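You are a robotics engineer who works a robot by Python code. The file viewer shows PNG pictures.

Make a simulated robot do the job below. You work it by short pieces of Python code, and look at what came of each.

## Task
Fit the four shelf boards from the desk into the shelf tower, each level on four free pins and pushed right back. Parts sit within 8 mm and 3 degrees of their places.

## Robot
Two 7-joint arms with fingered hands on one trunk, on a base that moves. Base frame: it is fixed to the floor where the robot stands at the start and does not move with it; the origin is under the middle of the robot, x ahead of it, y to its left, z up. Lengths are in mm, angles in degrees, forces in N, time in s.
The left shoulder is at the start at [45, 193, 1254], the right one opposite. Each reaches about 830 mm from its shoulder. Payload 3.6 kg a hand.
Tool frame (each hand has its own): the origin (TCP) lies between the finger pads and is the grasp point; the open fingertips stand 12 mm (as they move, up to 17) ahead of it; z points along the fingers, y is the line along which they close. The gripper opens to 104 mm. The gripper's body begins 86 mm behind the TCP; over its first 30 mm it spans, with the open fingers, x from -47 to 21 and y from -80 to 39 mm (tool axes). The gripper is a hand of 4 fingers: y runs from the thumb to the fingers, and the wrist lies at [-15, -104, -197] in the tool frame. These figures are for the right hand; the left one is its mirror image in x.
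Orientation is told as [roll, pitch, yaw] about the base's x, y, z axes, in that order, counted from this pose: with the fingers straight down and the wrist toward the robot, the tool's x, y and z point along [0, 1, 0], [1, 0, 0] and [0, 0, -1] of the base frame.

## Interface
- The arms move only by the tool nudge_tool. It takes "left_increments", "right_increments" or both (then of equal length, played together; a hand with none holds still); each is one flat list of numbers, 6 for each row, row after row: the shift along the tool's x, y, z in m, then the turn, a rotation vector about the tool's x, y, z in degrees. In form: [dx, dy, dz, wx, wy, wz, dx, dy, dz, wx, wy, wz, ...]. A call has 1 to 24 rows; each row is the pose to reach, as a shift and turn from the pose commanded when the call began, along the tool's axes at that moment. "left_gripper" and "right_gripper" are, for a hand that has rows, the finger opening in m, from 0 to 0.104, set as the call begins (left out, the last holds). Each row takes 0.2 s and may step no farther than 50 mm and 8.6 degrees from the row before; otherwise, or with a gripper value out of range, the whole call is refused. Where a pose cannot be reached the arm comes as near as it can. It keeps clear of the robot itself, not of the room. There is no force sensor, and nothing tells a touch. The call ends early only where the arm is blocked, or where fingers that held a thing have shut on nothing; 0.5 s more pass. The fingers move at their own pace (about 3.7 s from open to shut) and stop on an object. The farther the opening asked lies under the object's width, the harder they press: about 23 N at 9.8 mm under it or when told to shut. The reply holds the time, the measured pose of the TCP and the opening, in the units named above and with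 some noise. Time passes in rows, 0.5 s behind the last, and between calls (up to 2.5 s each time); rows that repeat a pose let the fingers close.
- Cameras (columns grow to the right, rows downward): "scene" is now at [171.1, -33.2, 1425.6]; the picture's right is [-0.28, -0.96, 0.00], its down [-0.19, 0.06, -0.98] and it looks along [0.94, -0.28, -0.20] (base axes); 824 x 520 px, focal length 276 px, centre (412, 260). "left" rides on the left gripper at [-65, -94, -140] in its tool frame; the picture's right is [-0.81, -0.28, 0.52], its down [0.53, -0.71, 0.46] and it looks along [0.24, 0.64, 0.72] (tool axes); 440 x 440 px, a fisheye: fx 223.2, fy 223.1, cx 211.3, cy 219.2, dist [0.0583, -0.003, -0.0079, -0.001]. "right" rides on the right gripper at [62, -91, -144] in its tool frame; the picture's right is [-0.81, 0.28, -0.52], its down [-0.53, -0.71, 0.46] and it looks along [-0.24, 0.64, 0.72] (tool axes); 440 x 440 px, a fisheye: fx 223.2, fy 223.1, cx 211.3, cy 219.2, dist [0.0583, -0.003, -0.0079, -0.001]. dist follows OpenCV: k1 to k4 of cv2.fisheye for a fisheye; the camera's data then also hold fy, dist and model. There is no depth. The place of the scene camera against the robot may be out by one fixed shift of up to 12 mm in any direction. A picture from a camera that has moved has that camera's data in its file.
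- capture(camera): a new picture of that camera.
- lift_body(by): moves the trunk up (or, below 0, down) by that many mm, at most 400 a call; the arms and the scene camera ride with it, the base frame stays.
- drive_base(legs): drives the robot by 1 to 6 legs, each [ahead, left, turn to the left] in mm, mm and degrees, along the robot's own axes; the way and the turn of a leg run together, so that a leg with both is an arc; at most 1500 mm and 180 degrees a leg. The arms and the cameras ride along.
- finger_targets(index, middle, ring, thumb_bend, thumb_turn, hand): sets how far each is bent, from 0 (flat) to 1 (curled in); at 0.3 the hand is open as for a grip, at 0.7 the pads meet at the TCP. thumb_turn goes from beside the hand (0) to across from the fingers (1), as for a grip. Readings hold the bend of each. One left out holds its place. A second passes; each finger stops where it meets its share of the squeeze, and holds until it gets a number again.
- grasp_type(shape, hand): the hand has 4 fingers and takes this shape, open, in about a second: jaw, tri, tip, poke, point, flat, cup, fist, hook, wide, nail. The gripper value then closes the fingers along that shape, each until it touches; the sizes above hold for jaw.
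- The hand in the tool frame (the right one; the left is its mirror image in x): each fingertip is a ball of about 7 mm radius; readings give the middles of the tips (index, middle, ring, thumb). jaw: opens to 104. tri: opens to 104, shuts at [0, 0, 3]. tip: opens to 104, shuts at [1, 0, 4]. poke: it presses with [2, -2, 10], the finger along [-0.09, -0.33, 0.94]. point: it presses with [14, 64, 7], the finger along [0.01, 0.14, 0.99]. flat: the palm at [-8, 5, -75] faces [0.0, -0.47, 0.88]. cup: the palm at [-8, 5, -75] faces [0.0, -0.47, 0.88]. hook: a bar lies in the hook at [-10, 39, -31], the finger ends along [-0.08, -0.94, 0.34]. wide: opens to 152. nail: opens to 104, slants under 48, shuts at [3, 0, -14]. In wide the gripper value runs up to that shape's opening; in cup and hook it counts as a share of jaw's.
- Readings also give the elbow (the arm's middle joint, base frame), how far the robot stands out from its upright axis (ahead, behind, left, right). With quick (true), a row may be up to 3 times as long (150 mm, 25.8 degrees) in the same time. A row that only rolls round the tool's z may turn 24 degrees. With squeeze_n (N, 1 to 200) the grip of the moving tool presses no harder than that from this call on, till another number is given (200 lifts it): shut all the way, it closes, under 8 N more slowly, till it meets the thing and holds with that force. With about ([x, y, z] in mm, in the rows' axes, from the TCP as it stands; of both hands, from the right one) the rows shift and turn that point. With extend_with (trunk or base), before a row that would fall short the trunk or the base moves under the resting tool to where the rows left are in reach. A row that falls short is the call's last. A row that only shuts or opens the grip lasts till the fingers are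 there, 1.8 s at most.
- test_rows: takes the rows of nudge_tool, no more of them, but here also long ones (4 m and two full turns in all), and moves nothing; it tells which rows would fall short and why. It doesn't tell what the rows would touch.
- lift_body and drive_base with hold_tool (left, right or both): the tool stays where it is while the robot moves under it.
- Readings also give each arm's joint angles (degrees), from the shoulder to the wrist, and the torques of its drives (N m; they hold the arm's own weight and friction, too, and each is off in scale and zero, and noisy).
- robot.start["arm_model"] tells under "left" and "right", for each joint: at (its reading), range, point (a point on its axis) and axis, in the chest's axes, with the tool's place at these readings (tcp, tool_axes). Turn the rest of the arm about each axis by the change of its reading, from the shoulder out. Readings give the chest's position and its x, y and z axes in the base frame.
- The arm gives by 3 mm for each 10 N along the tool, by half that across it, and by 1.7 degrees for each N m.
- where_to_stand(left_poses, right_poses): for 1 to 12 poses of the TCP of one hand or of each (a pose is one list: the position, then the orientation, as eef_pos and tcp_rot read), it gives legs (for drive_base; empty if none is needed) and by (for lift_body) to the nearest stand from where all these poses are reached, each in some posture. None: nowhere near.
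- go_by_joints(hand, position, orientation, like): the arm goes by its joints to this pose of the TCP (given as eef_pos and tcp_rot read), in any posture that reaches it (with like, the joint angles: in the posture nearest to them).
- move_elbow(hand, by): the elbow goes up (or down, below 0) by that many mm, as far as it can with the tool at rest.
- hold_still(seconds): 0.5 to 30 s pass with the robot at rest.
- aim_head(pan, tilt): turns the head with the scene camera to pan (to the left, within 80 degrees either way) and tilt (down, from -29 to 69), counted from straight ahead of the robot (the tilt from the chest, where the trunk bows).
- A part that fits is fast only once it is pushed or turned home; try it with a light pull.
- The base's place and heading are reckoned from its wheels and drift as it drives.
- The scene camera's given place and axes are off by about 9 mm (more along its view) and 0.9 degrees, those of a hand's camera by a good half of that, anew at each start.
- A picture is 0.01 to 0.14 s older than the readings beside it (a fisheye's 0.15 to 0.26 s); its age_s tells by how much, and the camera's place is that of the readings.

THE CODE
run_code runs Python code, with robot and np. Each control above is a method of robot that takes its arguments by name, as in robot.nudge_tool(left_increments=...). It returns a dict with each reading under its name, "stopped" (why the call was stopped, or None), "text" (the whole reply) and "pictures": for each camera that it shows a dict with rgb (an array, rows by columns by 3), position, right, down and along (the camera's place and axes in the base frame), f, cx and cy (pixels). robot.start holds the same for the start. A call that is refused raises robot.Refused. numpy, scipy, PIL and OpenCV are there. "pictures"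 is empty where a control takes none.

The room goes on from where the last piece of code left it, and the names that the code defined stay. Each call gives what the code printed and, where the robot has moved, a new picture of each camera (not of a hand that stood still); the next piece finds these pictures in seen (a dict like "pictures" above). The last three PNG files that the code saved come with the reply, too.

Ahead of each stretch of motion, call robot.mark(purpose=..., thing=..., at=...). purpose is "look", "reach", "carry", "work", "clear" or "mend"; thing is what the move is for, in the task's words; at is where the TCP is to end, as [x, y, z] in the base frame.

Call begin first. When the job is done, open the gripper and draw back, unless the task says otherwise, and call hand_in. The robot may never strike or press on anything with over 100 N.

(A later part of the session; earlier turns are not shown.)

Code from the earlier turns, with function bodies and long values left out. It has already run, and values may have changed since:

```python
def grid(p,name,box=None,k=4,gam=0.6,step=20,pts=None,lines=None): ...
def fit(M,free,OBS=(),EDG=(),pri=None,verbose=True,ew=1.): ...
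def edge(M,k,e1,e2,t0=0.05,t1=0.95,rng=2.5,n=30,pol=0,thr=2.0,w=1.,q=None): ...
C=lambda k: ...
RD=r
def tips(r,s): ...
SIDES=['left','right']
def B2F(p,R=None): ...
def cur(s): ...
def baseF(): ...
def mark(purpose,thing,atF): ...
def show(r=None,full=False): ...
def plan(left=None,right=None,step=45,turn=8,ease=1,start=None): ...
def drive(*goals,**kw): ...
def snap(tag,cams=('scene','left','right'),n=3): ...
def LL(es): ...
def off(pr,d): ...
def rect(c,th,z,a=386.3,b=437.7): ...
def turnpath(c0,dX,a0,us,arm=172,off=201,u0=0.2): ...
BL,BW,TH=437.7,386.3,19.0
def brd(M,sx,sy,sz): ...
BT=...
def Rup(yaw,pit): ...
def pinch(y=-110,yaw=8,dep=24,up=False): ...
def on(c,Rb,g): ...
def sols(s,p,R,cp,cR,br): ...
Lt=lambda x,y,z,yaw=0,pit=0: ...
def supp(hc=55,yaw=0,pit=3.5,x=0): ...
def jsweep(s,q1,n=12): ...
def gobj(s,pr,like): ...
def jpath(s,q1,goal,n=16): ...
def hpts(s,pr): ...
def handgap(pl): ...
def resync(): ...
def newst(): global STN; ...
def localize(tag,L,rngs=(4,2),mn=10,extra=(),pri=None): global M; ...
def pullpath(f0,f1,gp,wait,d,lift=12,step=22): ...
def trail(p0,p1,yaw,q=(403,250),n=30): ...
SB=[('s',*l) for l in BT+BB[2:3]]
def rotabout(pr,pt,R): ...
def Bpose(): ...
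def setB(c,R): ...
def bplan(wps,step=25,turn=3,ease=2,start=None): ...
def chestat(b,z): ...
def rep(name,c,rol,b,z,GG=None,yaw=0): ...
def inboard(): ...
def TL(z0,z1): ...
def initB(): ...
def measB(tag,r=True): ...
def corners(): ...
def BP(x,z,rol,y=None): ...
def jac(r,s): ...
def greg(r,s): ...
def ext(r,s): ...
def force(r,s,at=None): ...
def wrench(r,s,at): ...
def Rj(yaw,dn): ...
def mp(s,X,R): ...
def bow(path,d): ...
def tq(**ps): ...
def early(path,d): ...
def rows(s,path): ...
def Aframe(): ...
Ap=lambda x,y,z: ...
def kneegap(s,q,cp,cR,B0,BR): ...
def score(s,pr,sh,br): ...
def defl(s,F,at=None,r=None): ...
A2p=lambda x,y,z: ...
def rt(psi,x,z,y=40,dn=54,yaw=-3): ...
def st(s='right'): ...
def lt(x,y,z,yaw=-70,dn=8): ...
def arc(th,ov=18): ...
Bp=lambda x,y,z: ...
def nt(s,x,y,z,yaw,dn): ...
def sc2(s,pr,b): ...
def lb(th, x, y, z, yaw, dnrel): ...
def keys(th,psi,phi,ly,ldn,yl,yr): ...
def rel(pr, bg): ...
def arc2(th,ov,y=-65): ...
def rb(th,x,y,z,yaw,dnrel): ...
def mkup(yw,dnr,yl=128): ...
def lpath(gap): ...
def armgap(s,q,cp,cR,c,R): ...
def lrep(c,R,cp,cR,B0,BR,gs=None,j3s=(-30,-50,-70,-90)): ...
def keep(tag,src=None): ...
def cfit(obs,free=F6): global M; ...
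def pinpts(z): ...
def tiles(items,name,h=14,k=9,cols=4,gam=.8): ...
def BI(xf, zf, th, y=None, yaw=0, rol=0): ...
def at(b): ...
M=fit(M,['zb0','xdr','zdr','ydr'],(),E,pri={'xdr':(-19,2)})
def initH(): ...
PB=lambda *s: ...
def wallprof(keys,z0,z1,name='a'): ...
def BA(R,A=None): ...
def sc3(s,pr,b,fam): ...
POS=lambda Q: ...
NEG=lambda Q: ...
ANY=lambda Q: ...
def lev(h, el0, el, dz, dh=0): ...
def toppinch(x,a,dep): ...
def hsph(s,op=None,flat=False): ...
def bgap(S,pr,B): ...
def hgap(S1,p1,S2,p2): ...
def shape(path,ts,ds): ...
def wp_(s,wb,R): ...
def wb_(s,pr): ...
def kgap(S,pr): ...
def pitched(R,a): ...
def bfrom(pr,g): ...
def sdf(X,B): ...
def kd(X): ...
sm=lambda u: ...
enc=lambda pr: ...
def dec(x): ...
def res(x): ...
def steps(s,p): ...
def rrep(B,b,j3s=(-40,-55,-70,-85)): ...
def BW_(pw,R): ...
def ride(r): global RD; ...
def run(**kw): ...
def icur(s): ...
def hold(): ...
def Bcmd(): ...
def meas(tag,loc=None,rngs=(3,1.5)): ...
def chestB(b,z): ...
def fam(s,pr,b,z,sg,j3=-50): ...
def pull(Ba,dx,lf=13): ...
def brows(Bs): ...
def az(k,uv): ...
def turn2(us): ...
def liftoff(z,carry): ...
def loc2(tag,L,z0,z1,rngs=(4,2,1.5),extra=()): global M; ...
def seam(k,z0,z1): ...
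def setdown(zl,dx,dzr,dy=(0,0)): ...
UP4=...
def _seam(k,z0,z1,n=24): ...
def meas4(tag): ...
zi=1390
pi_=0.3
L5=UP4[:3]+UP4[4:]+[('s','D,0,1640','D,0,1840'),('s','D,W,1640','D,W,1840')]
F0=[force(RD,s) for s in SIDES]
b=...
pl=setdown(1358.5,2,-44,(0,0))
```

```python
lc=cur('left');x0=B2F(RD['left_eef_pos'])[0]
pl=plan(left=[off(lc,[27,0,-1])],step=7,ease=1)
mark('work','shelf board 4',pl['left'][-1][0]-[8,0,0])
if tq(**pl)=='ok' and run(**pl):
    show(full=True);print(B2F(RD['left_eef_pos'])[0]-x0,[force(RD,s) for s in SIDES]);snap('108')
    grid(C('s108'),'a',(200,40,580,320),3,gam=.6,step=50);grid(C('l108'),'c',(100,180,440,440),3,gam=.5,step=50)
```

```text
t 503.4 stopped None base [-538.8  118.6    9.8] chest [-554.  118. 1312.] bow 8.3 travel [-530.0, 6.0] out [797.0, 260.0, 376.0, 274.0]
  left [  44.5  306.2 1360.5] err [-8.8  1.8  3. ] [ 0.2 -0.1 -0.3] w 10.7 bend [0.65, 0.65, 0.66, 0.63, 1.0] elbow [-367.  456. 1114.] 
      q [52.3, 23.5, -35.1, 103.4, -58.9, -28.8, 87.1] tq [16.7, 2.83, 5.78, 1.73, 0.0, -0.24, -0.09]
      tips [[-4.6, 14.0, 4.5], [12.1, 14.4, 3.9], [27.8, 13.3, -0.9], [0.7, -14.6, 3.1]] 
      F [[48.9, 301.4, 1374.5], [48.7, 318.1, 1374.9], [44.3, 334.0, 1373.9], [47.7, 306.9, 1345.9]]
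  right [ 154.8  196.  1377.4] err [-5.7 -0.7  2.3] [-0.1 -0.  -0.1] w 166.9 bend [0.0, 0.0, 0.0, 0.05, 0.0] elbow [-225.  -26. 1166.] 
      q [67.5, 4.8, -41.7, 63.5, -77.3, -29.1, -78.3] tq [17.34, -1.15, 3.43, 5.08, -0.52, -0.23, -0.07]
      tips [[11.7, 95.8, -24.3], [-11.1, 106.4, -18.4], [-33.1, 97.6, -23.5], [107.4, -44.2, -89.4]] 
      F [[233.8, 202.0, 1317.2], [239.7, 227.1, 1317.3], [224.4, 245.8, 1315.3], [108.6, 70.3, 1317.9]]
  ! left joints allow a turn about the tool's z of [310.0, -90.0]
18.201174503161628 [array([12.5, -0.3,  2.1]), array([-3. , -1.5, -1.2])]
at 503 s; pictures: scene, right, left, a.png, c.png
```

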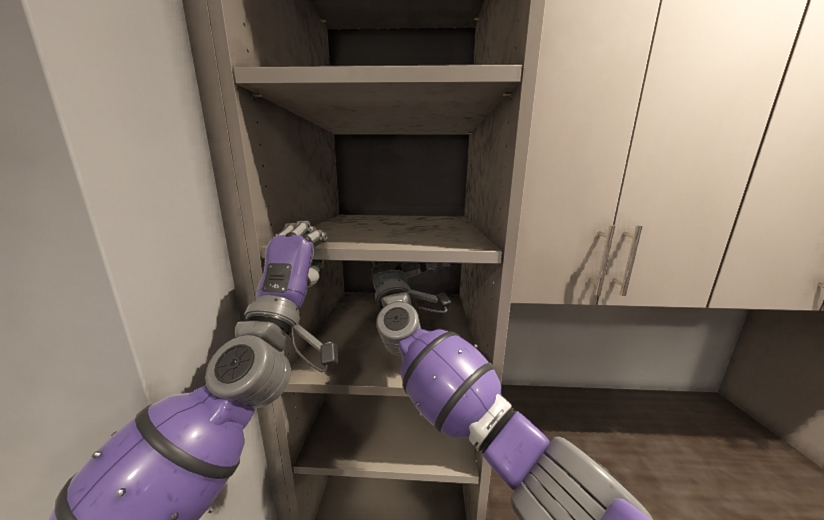

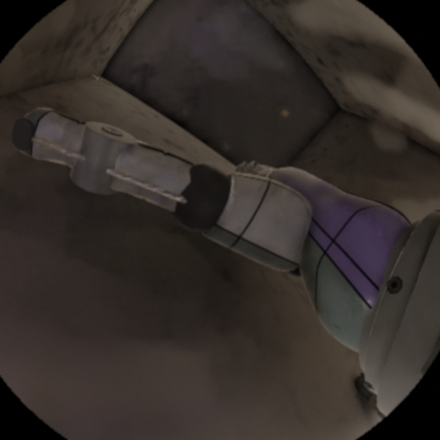

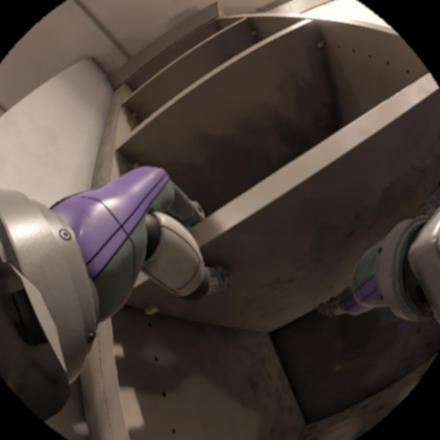

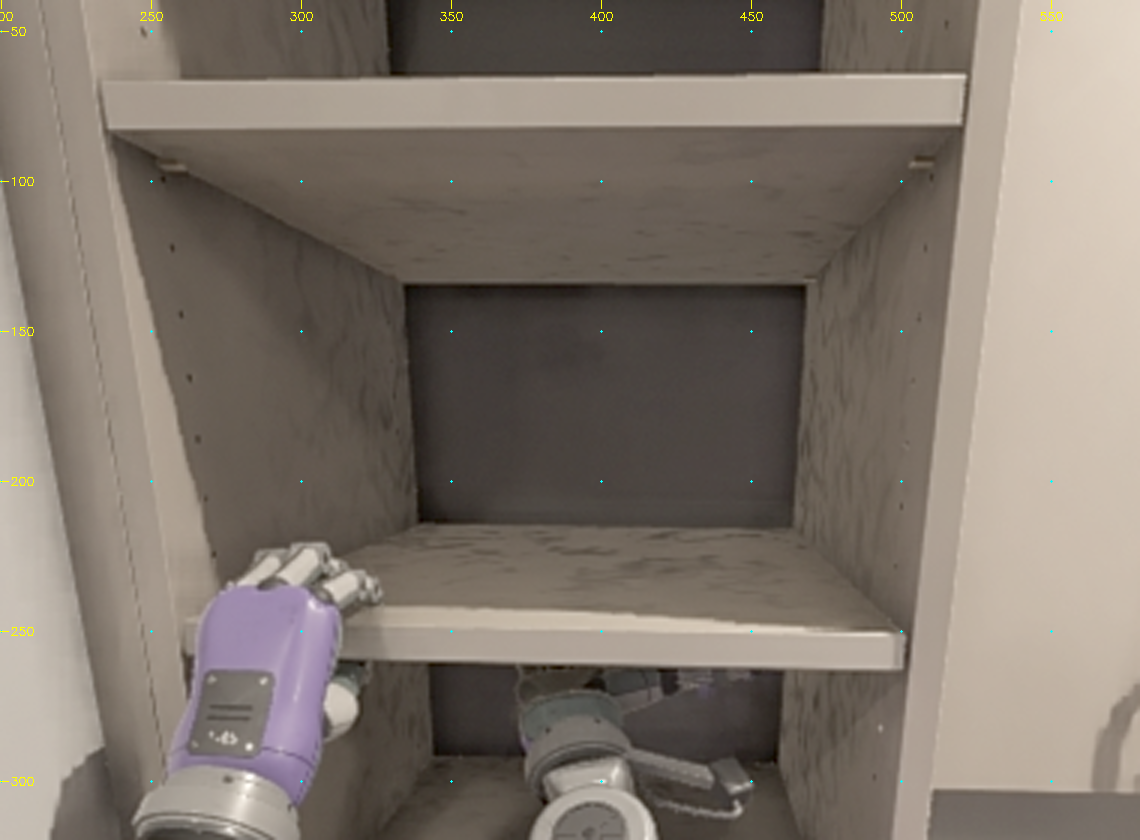

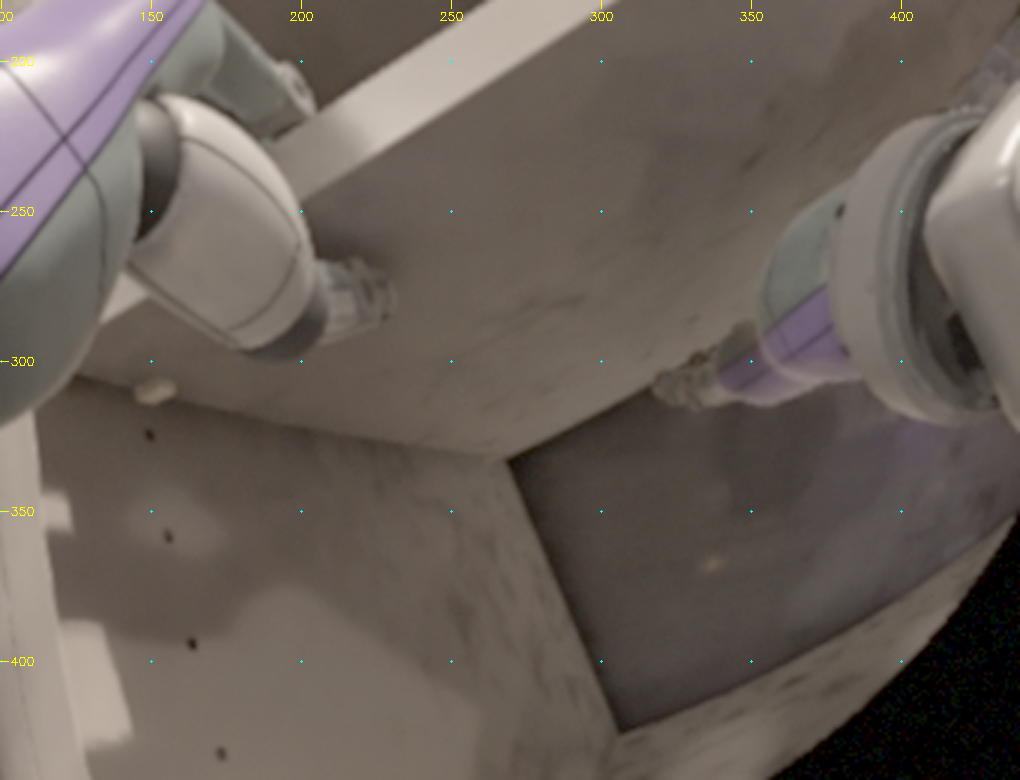

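```python
l0=(B2F(RD['left_eef_pos'])+[1.5,-1,-2],cur('left')[1])
mark('clear','shelf board 4',[-420,400,1080])
run(left=[l0]*4,lg=46);print(RD['t'],RD['left_width'])
if RD['left_width']>35:
    b=baseF()
    if drive([b[0]-330,b[1],b[2]]):
        lc=cur('left');rc=cur('right')
        pl=plan(left=[off(lc,[-35,35,-130]),(np.array([-420,400,1080.]),lc[1])],right=[off(rc,[-100,-90,-130]),(np.array([-380,-20,1090.]),rc[1])],step=40,ease=1)
        print(tq(**pl))
        if tq(**pl)=='ok': run(**pl,lg=80)
        show();newst();snap('109',n=6);E=loc2('109',L5+[('s','0,0,400','0,0,1300'),('s','xd,-200,zd','xd,-900,zd')],1150,1750,rngs=(3,2,1.5))
        grid(C('s109'),'a',(290,90,530,520),3,gam=.7,step=50)
```

```text
504.7 43.5
ok
t 510.3 stopped None base [-872.3  118.     9.4] chest [-887.  119. 1312.] bow 8.4 travel [-530.0, 6.0] out [562.0, 260.0, 471.0, 461.0]
  left [-420.8  400.8 1080. ] err [-0.8  0.8  0. ] [-0. -0. -0.] w 78.8 bend [0.39, 0.4, 0.39, 0.4, 0.99] elbow [-871.  517. 1072.] 
      q [18.5, 43.1, -42.6, 94.7, -118.1, -57.1, 152.5] tq [8.74, 7.4, 5.57, 4.65, -0.23, -0.72, -0.09]
  right [-380.8  -19.8 1091. ] err [-0.8  0.2  1. ] [ 0. -0.  0.] w 167.1 bend [0.0, 0.0, 0.0, 0.04, 0.0] elbow [-741. -244. 1063.] 
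      q [18.7, 41.2, -48.3, 93.5, -109.1, -57.5, -40.6] tq [7.67, 6.21, 4.95, 5.06, -0.43, -0.77, -0.06]
  ! left joints allow a turn about the tool's z of [180.0, -230.0]
  ! right joints allow a turn about the tool's z of [110.0, -110.0]
yaw32=-9.07±0.07; ox32=428.20±1.05; oy32=-94.82±0.42 rms 0.21
s109 D,0,1430 | D,0,1595 30 -0.33 0.1
s109 xd,-200,zd | xd,-900,zd 30 0.33 0.12
s109 0,W+19,1150 | 0,W+19,1750 24 0.34 0.01
at 510 s; pictures: scene, right, left, a.png
```

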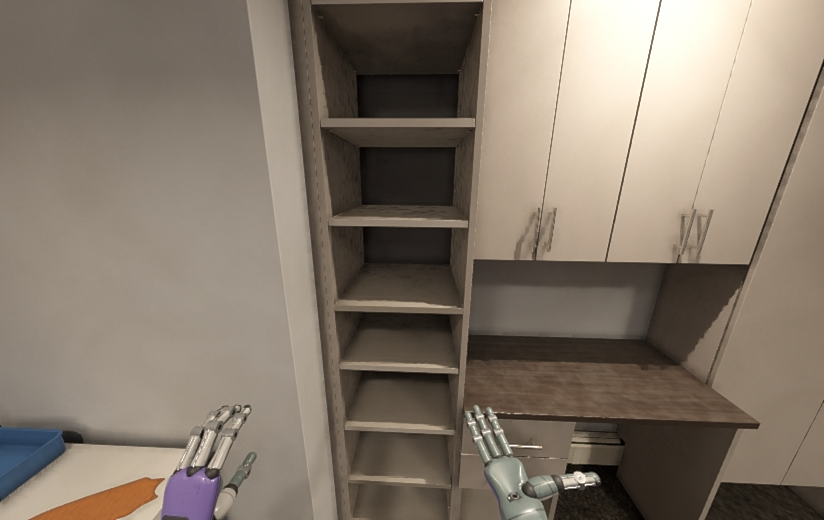

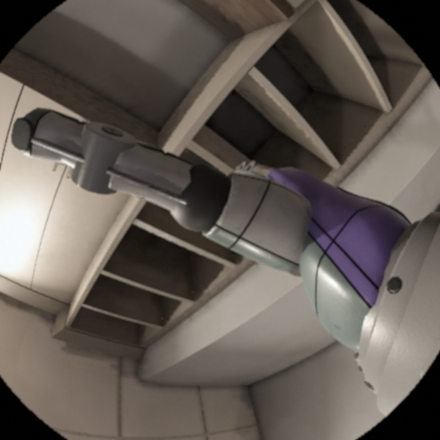

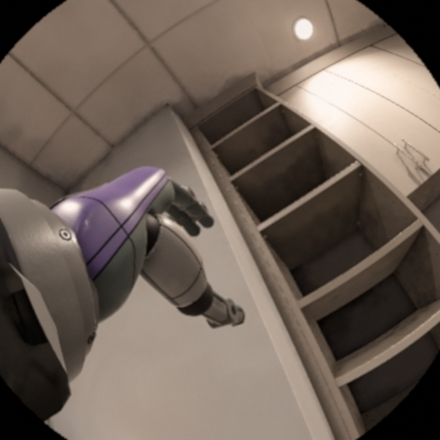

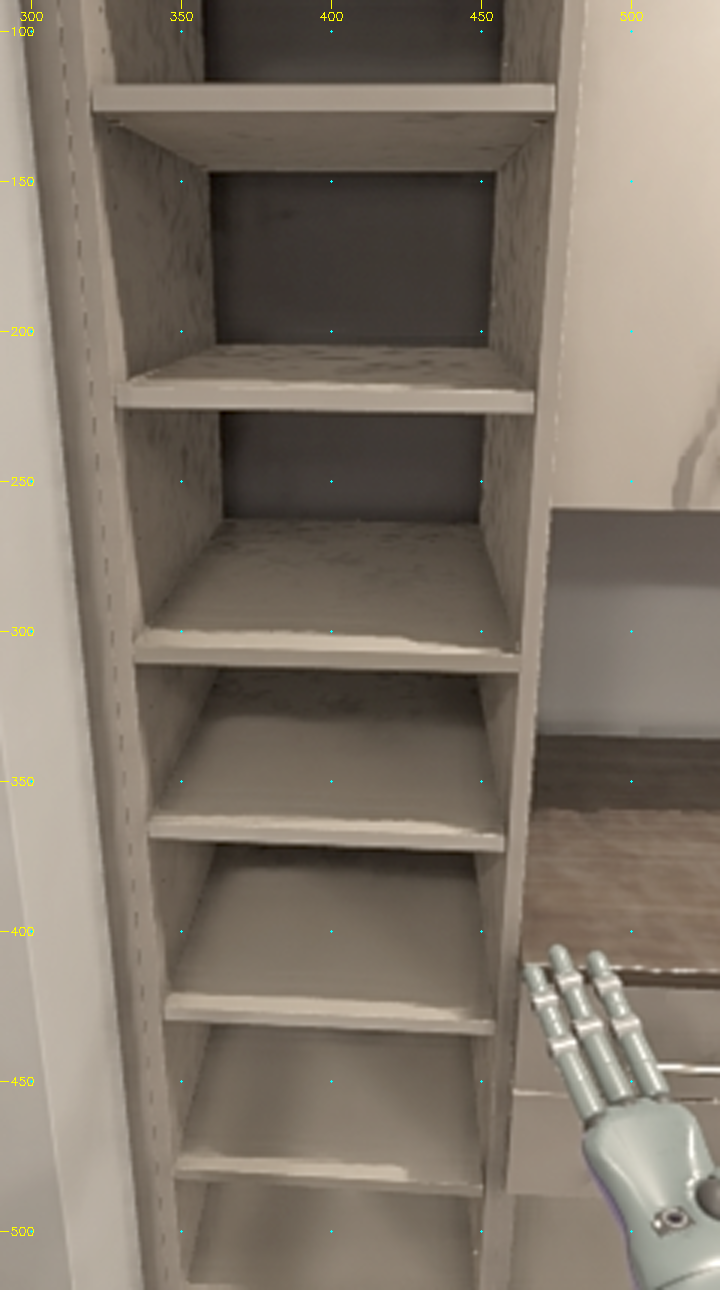

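```python
M0_=dict(M)
for nm,z,keys in (('b1',374,['s109','s78','s65','s97']),('b2',627,['s109','s78','s97','s95']),('b3',878,['s109','s97','s96','s95']),('fixed',1089,['s109','s97','s96','s95']),('b4',1350,['s109']),('old',1601.5,['s109'])):
    setB(np.array([3+BL/2,195,z]),np.eye(3))
    free=['cx','cz','crol'] if len(keys)>1 else ['cz','crol','cpit']
    for rng in (2,1.5):
        Ls=[(k,SB[4]) for k in keys]+([('s109',SB[0] if nm=='b4' else ('s','brd(M,1,1,0)','brd(M,1,-1,0)'))] if len(keys)==1 else [])
        E=[e for e in (edge(M,k,*l[1:],rng=rng) for k,l in Ls) if e and len(e[3])>=8];M=fit(M,free,(),E,verbose=False)
    print(nm,'front X',round(M['cx']-BL/2,1),'z',round(M['cz'],1),'roll',round(M['crol'],2),'pitch',round(M['cpit'],2),[(e[0],len(e[3])) for e in E])
grid(C('s97'),'a',(0,0,300,340),4,gam=.6,step=50)
grid(C('s108'),'b',(470,50,550,280),5,gam=.7,step=50)
```

```text
b1 front X 10.3 z 361.5 roll 0.64 pitch 0.0 [('s109', 25), ('s78', 16), ('s65', 30), ('s97', 26)]
b2 front X 5.7 z 624.5 roll 0.18 pitch 0.0 [('s109', 30), ('s78', 30), ('s97', 30), ('s95', 14)]
b3 front X 2.8 z 879.1 roll 0.38 pitch 0.0 [('s109', 30), ('s97', 30), ('s96', 30), ('s95', 30)]
fixed front X -1.0 z 1091.0 roll 0.02 pitch 0.0 [('s109', 30), ('s97', 13), ('s96', 26), ('s95', 30)]
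b4 front X 3.0 z 1350.7 roll 0.07 pitch -0.22 [('s109', 30), ('s109', 30)]
old front X 3.0 z 1601.6 roll -0.03 pitch 0.04 [('s109', 30), ('s109', 30)]
at 510 s; pictures: a.png, b.png
```

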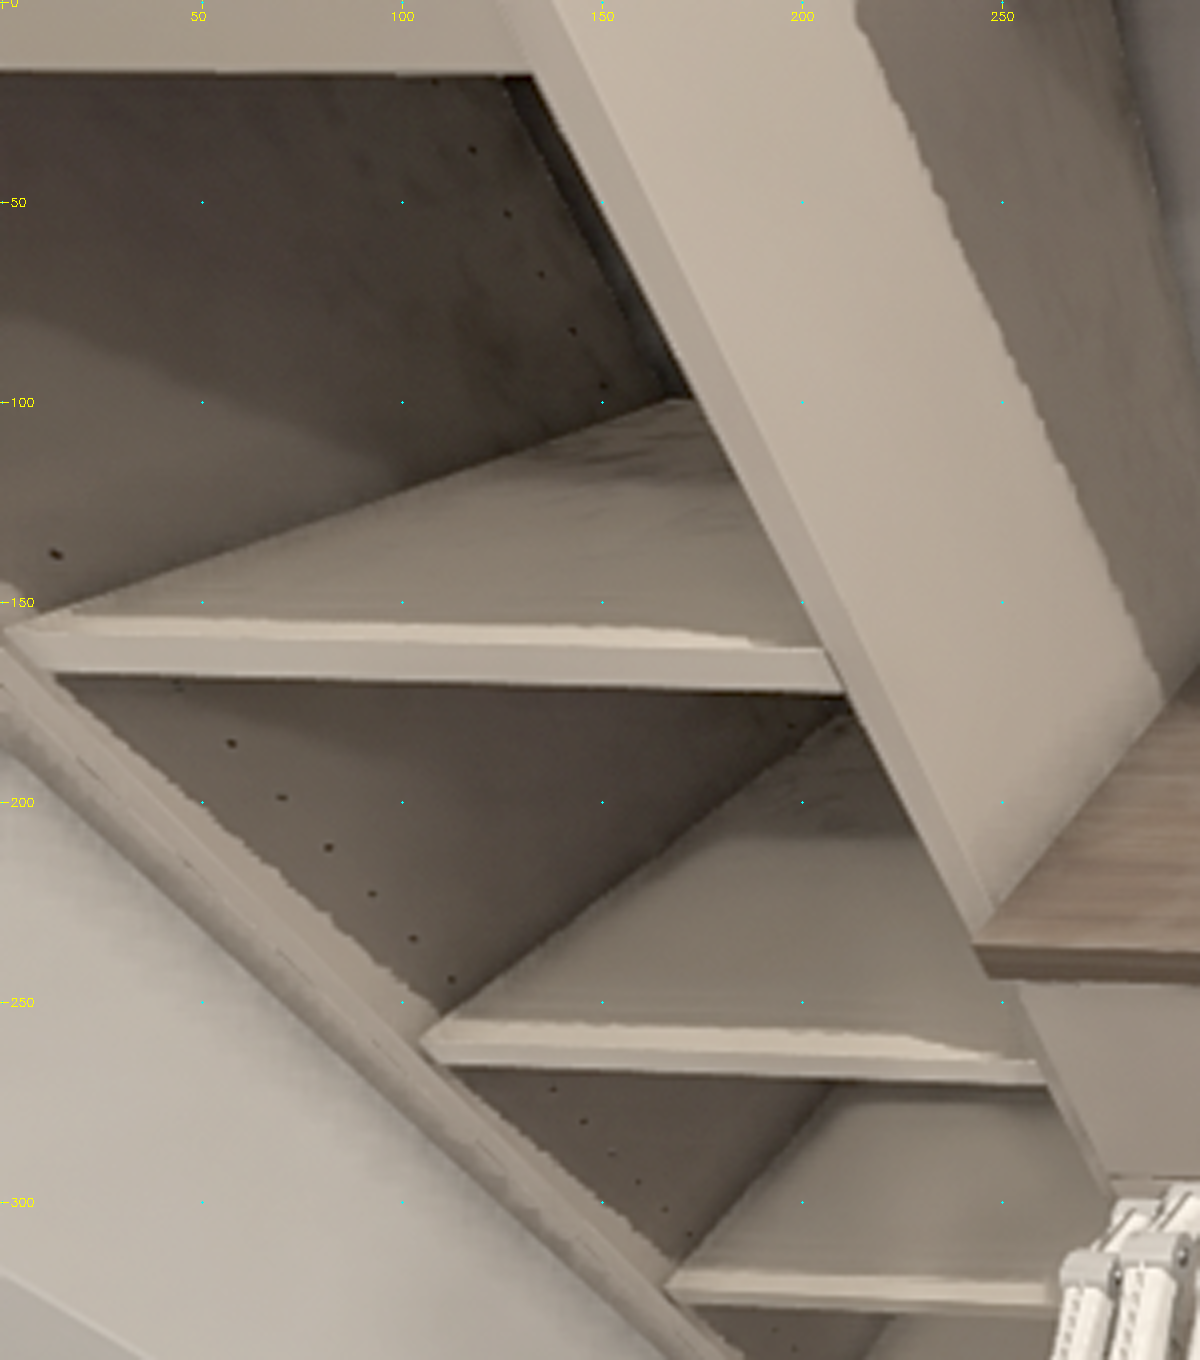

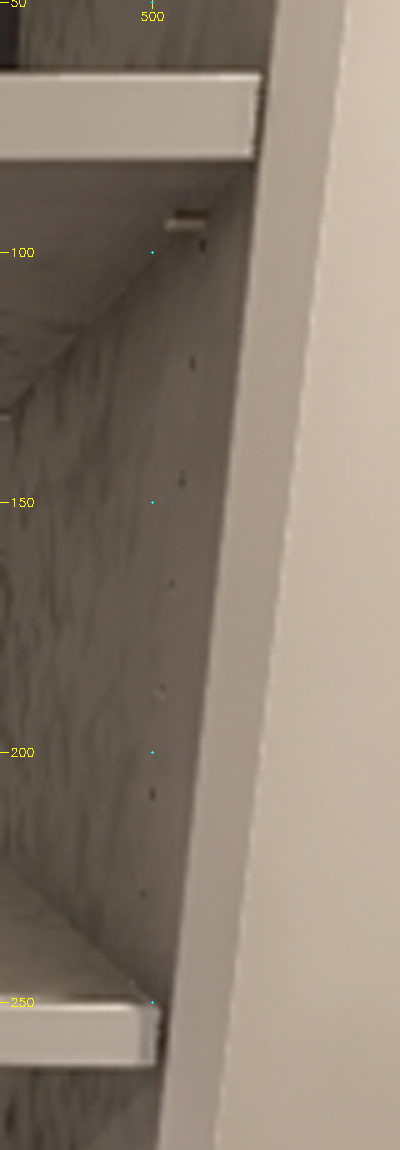

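Request:
hand_in()

```text
Handed in.
```

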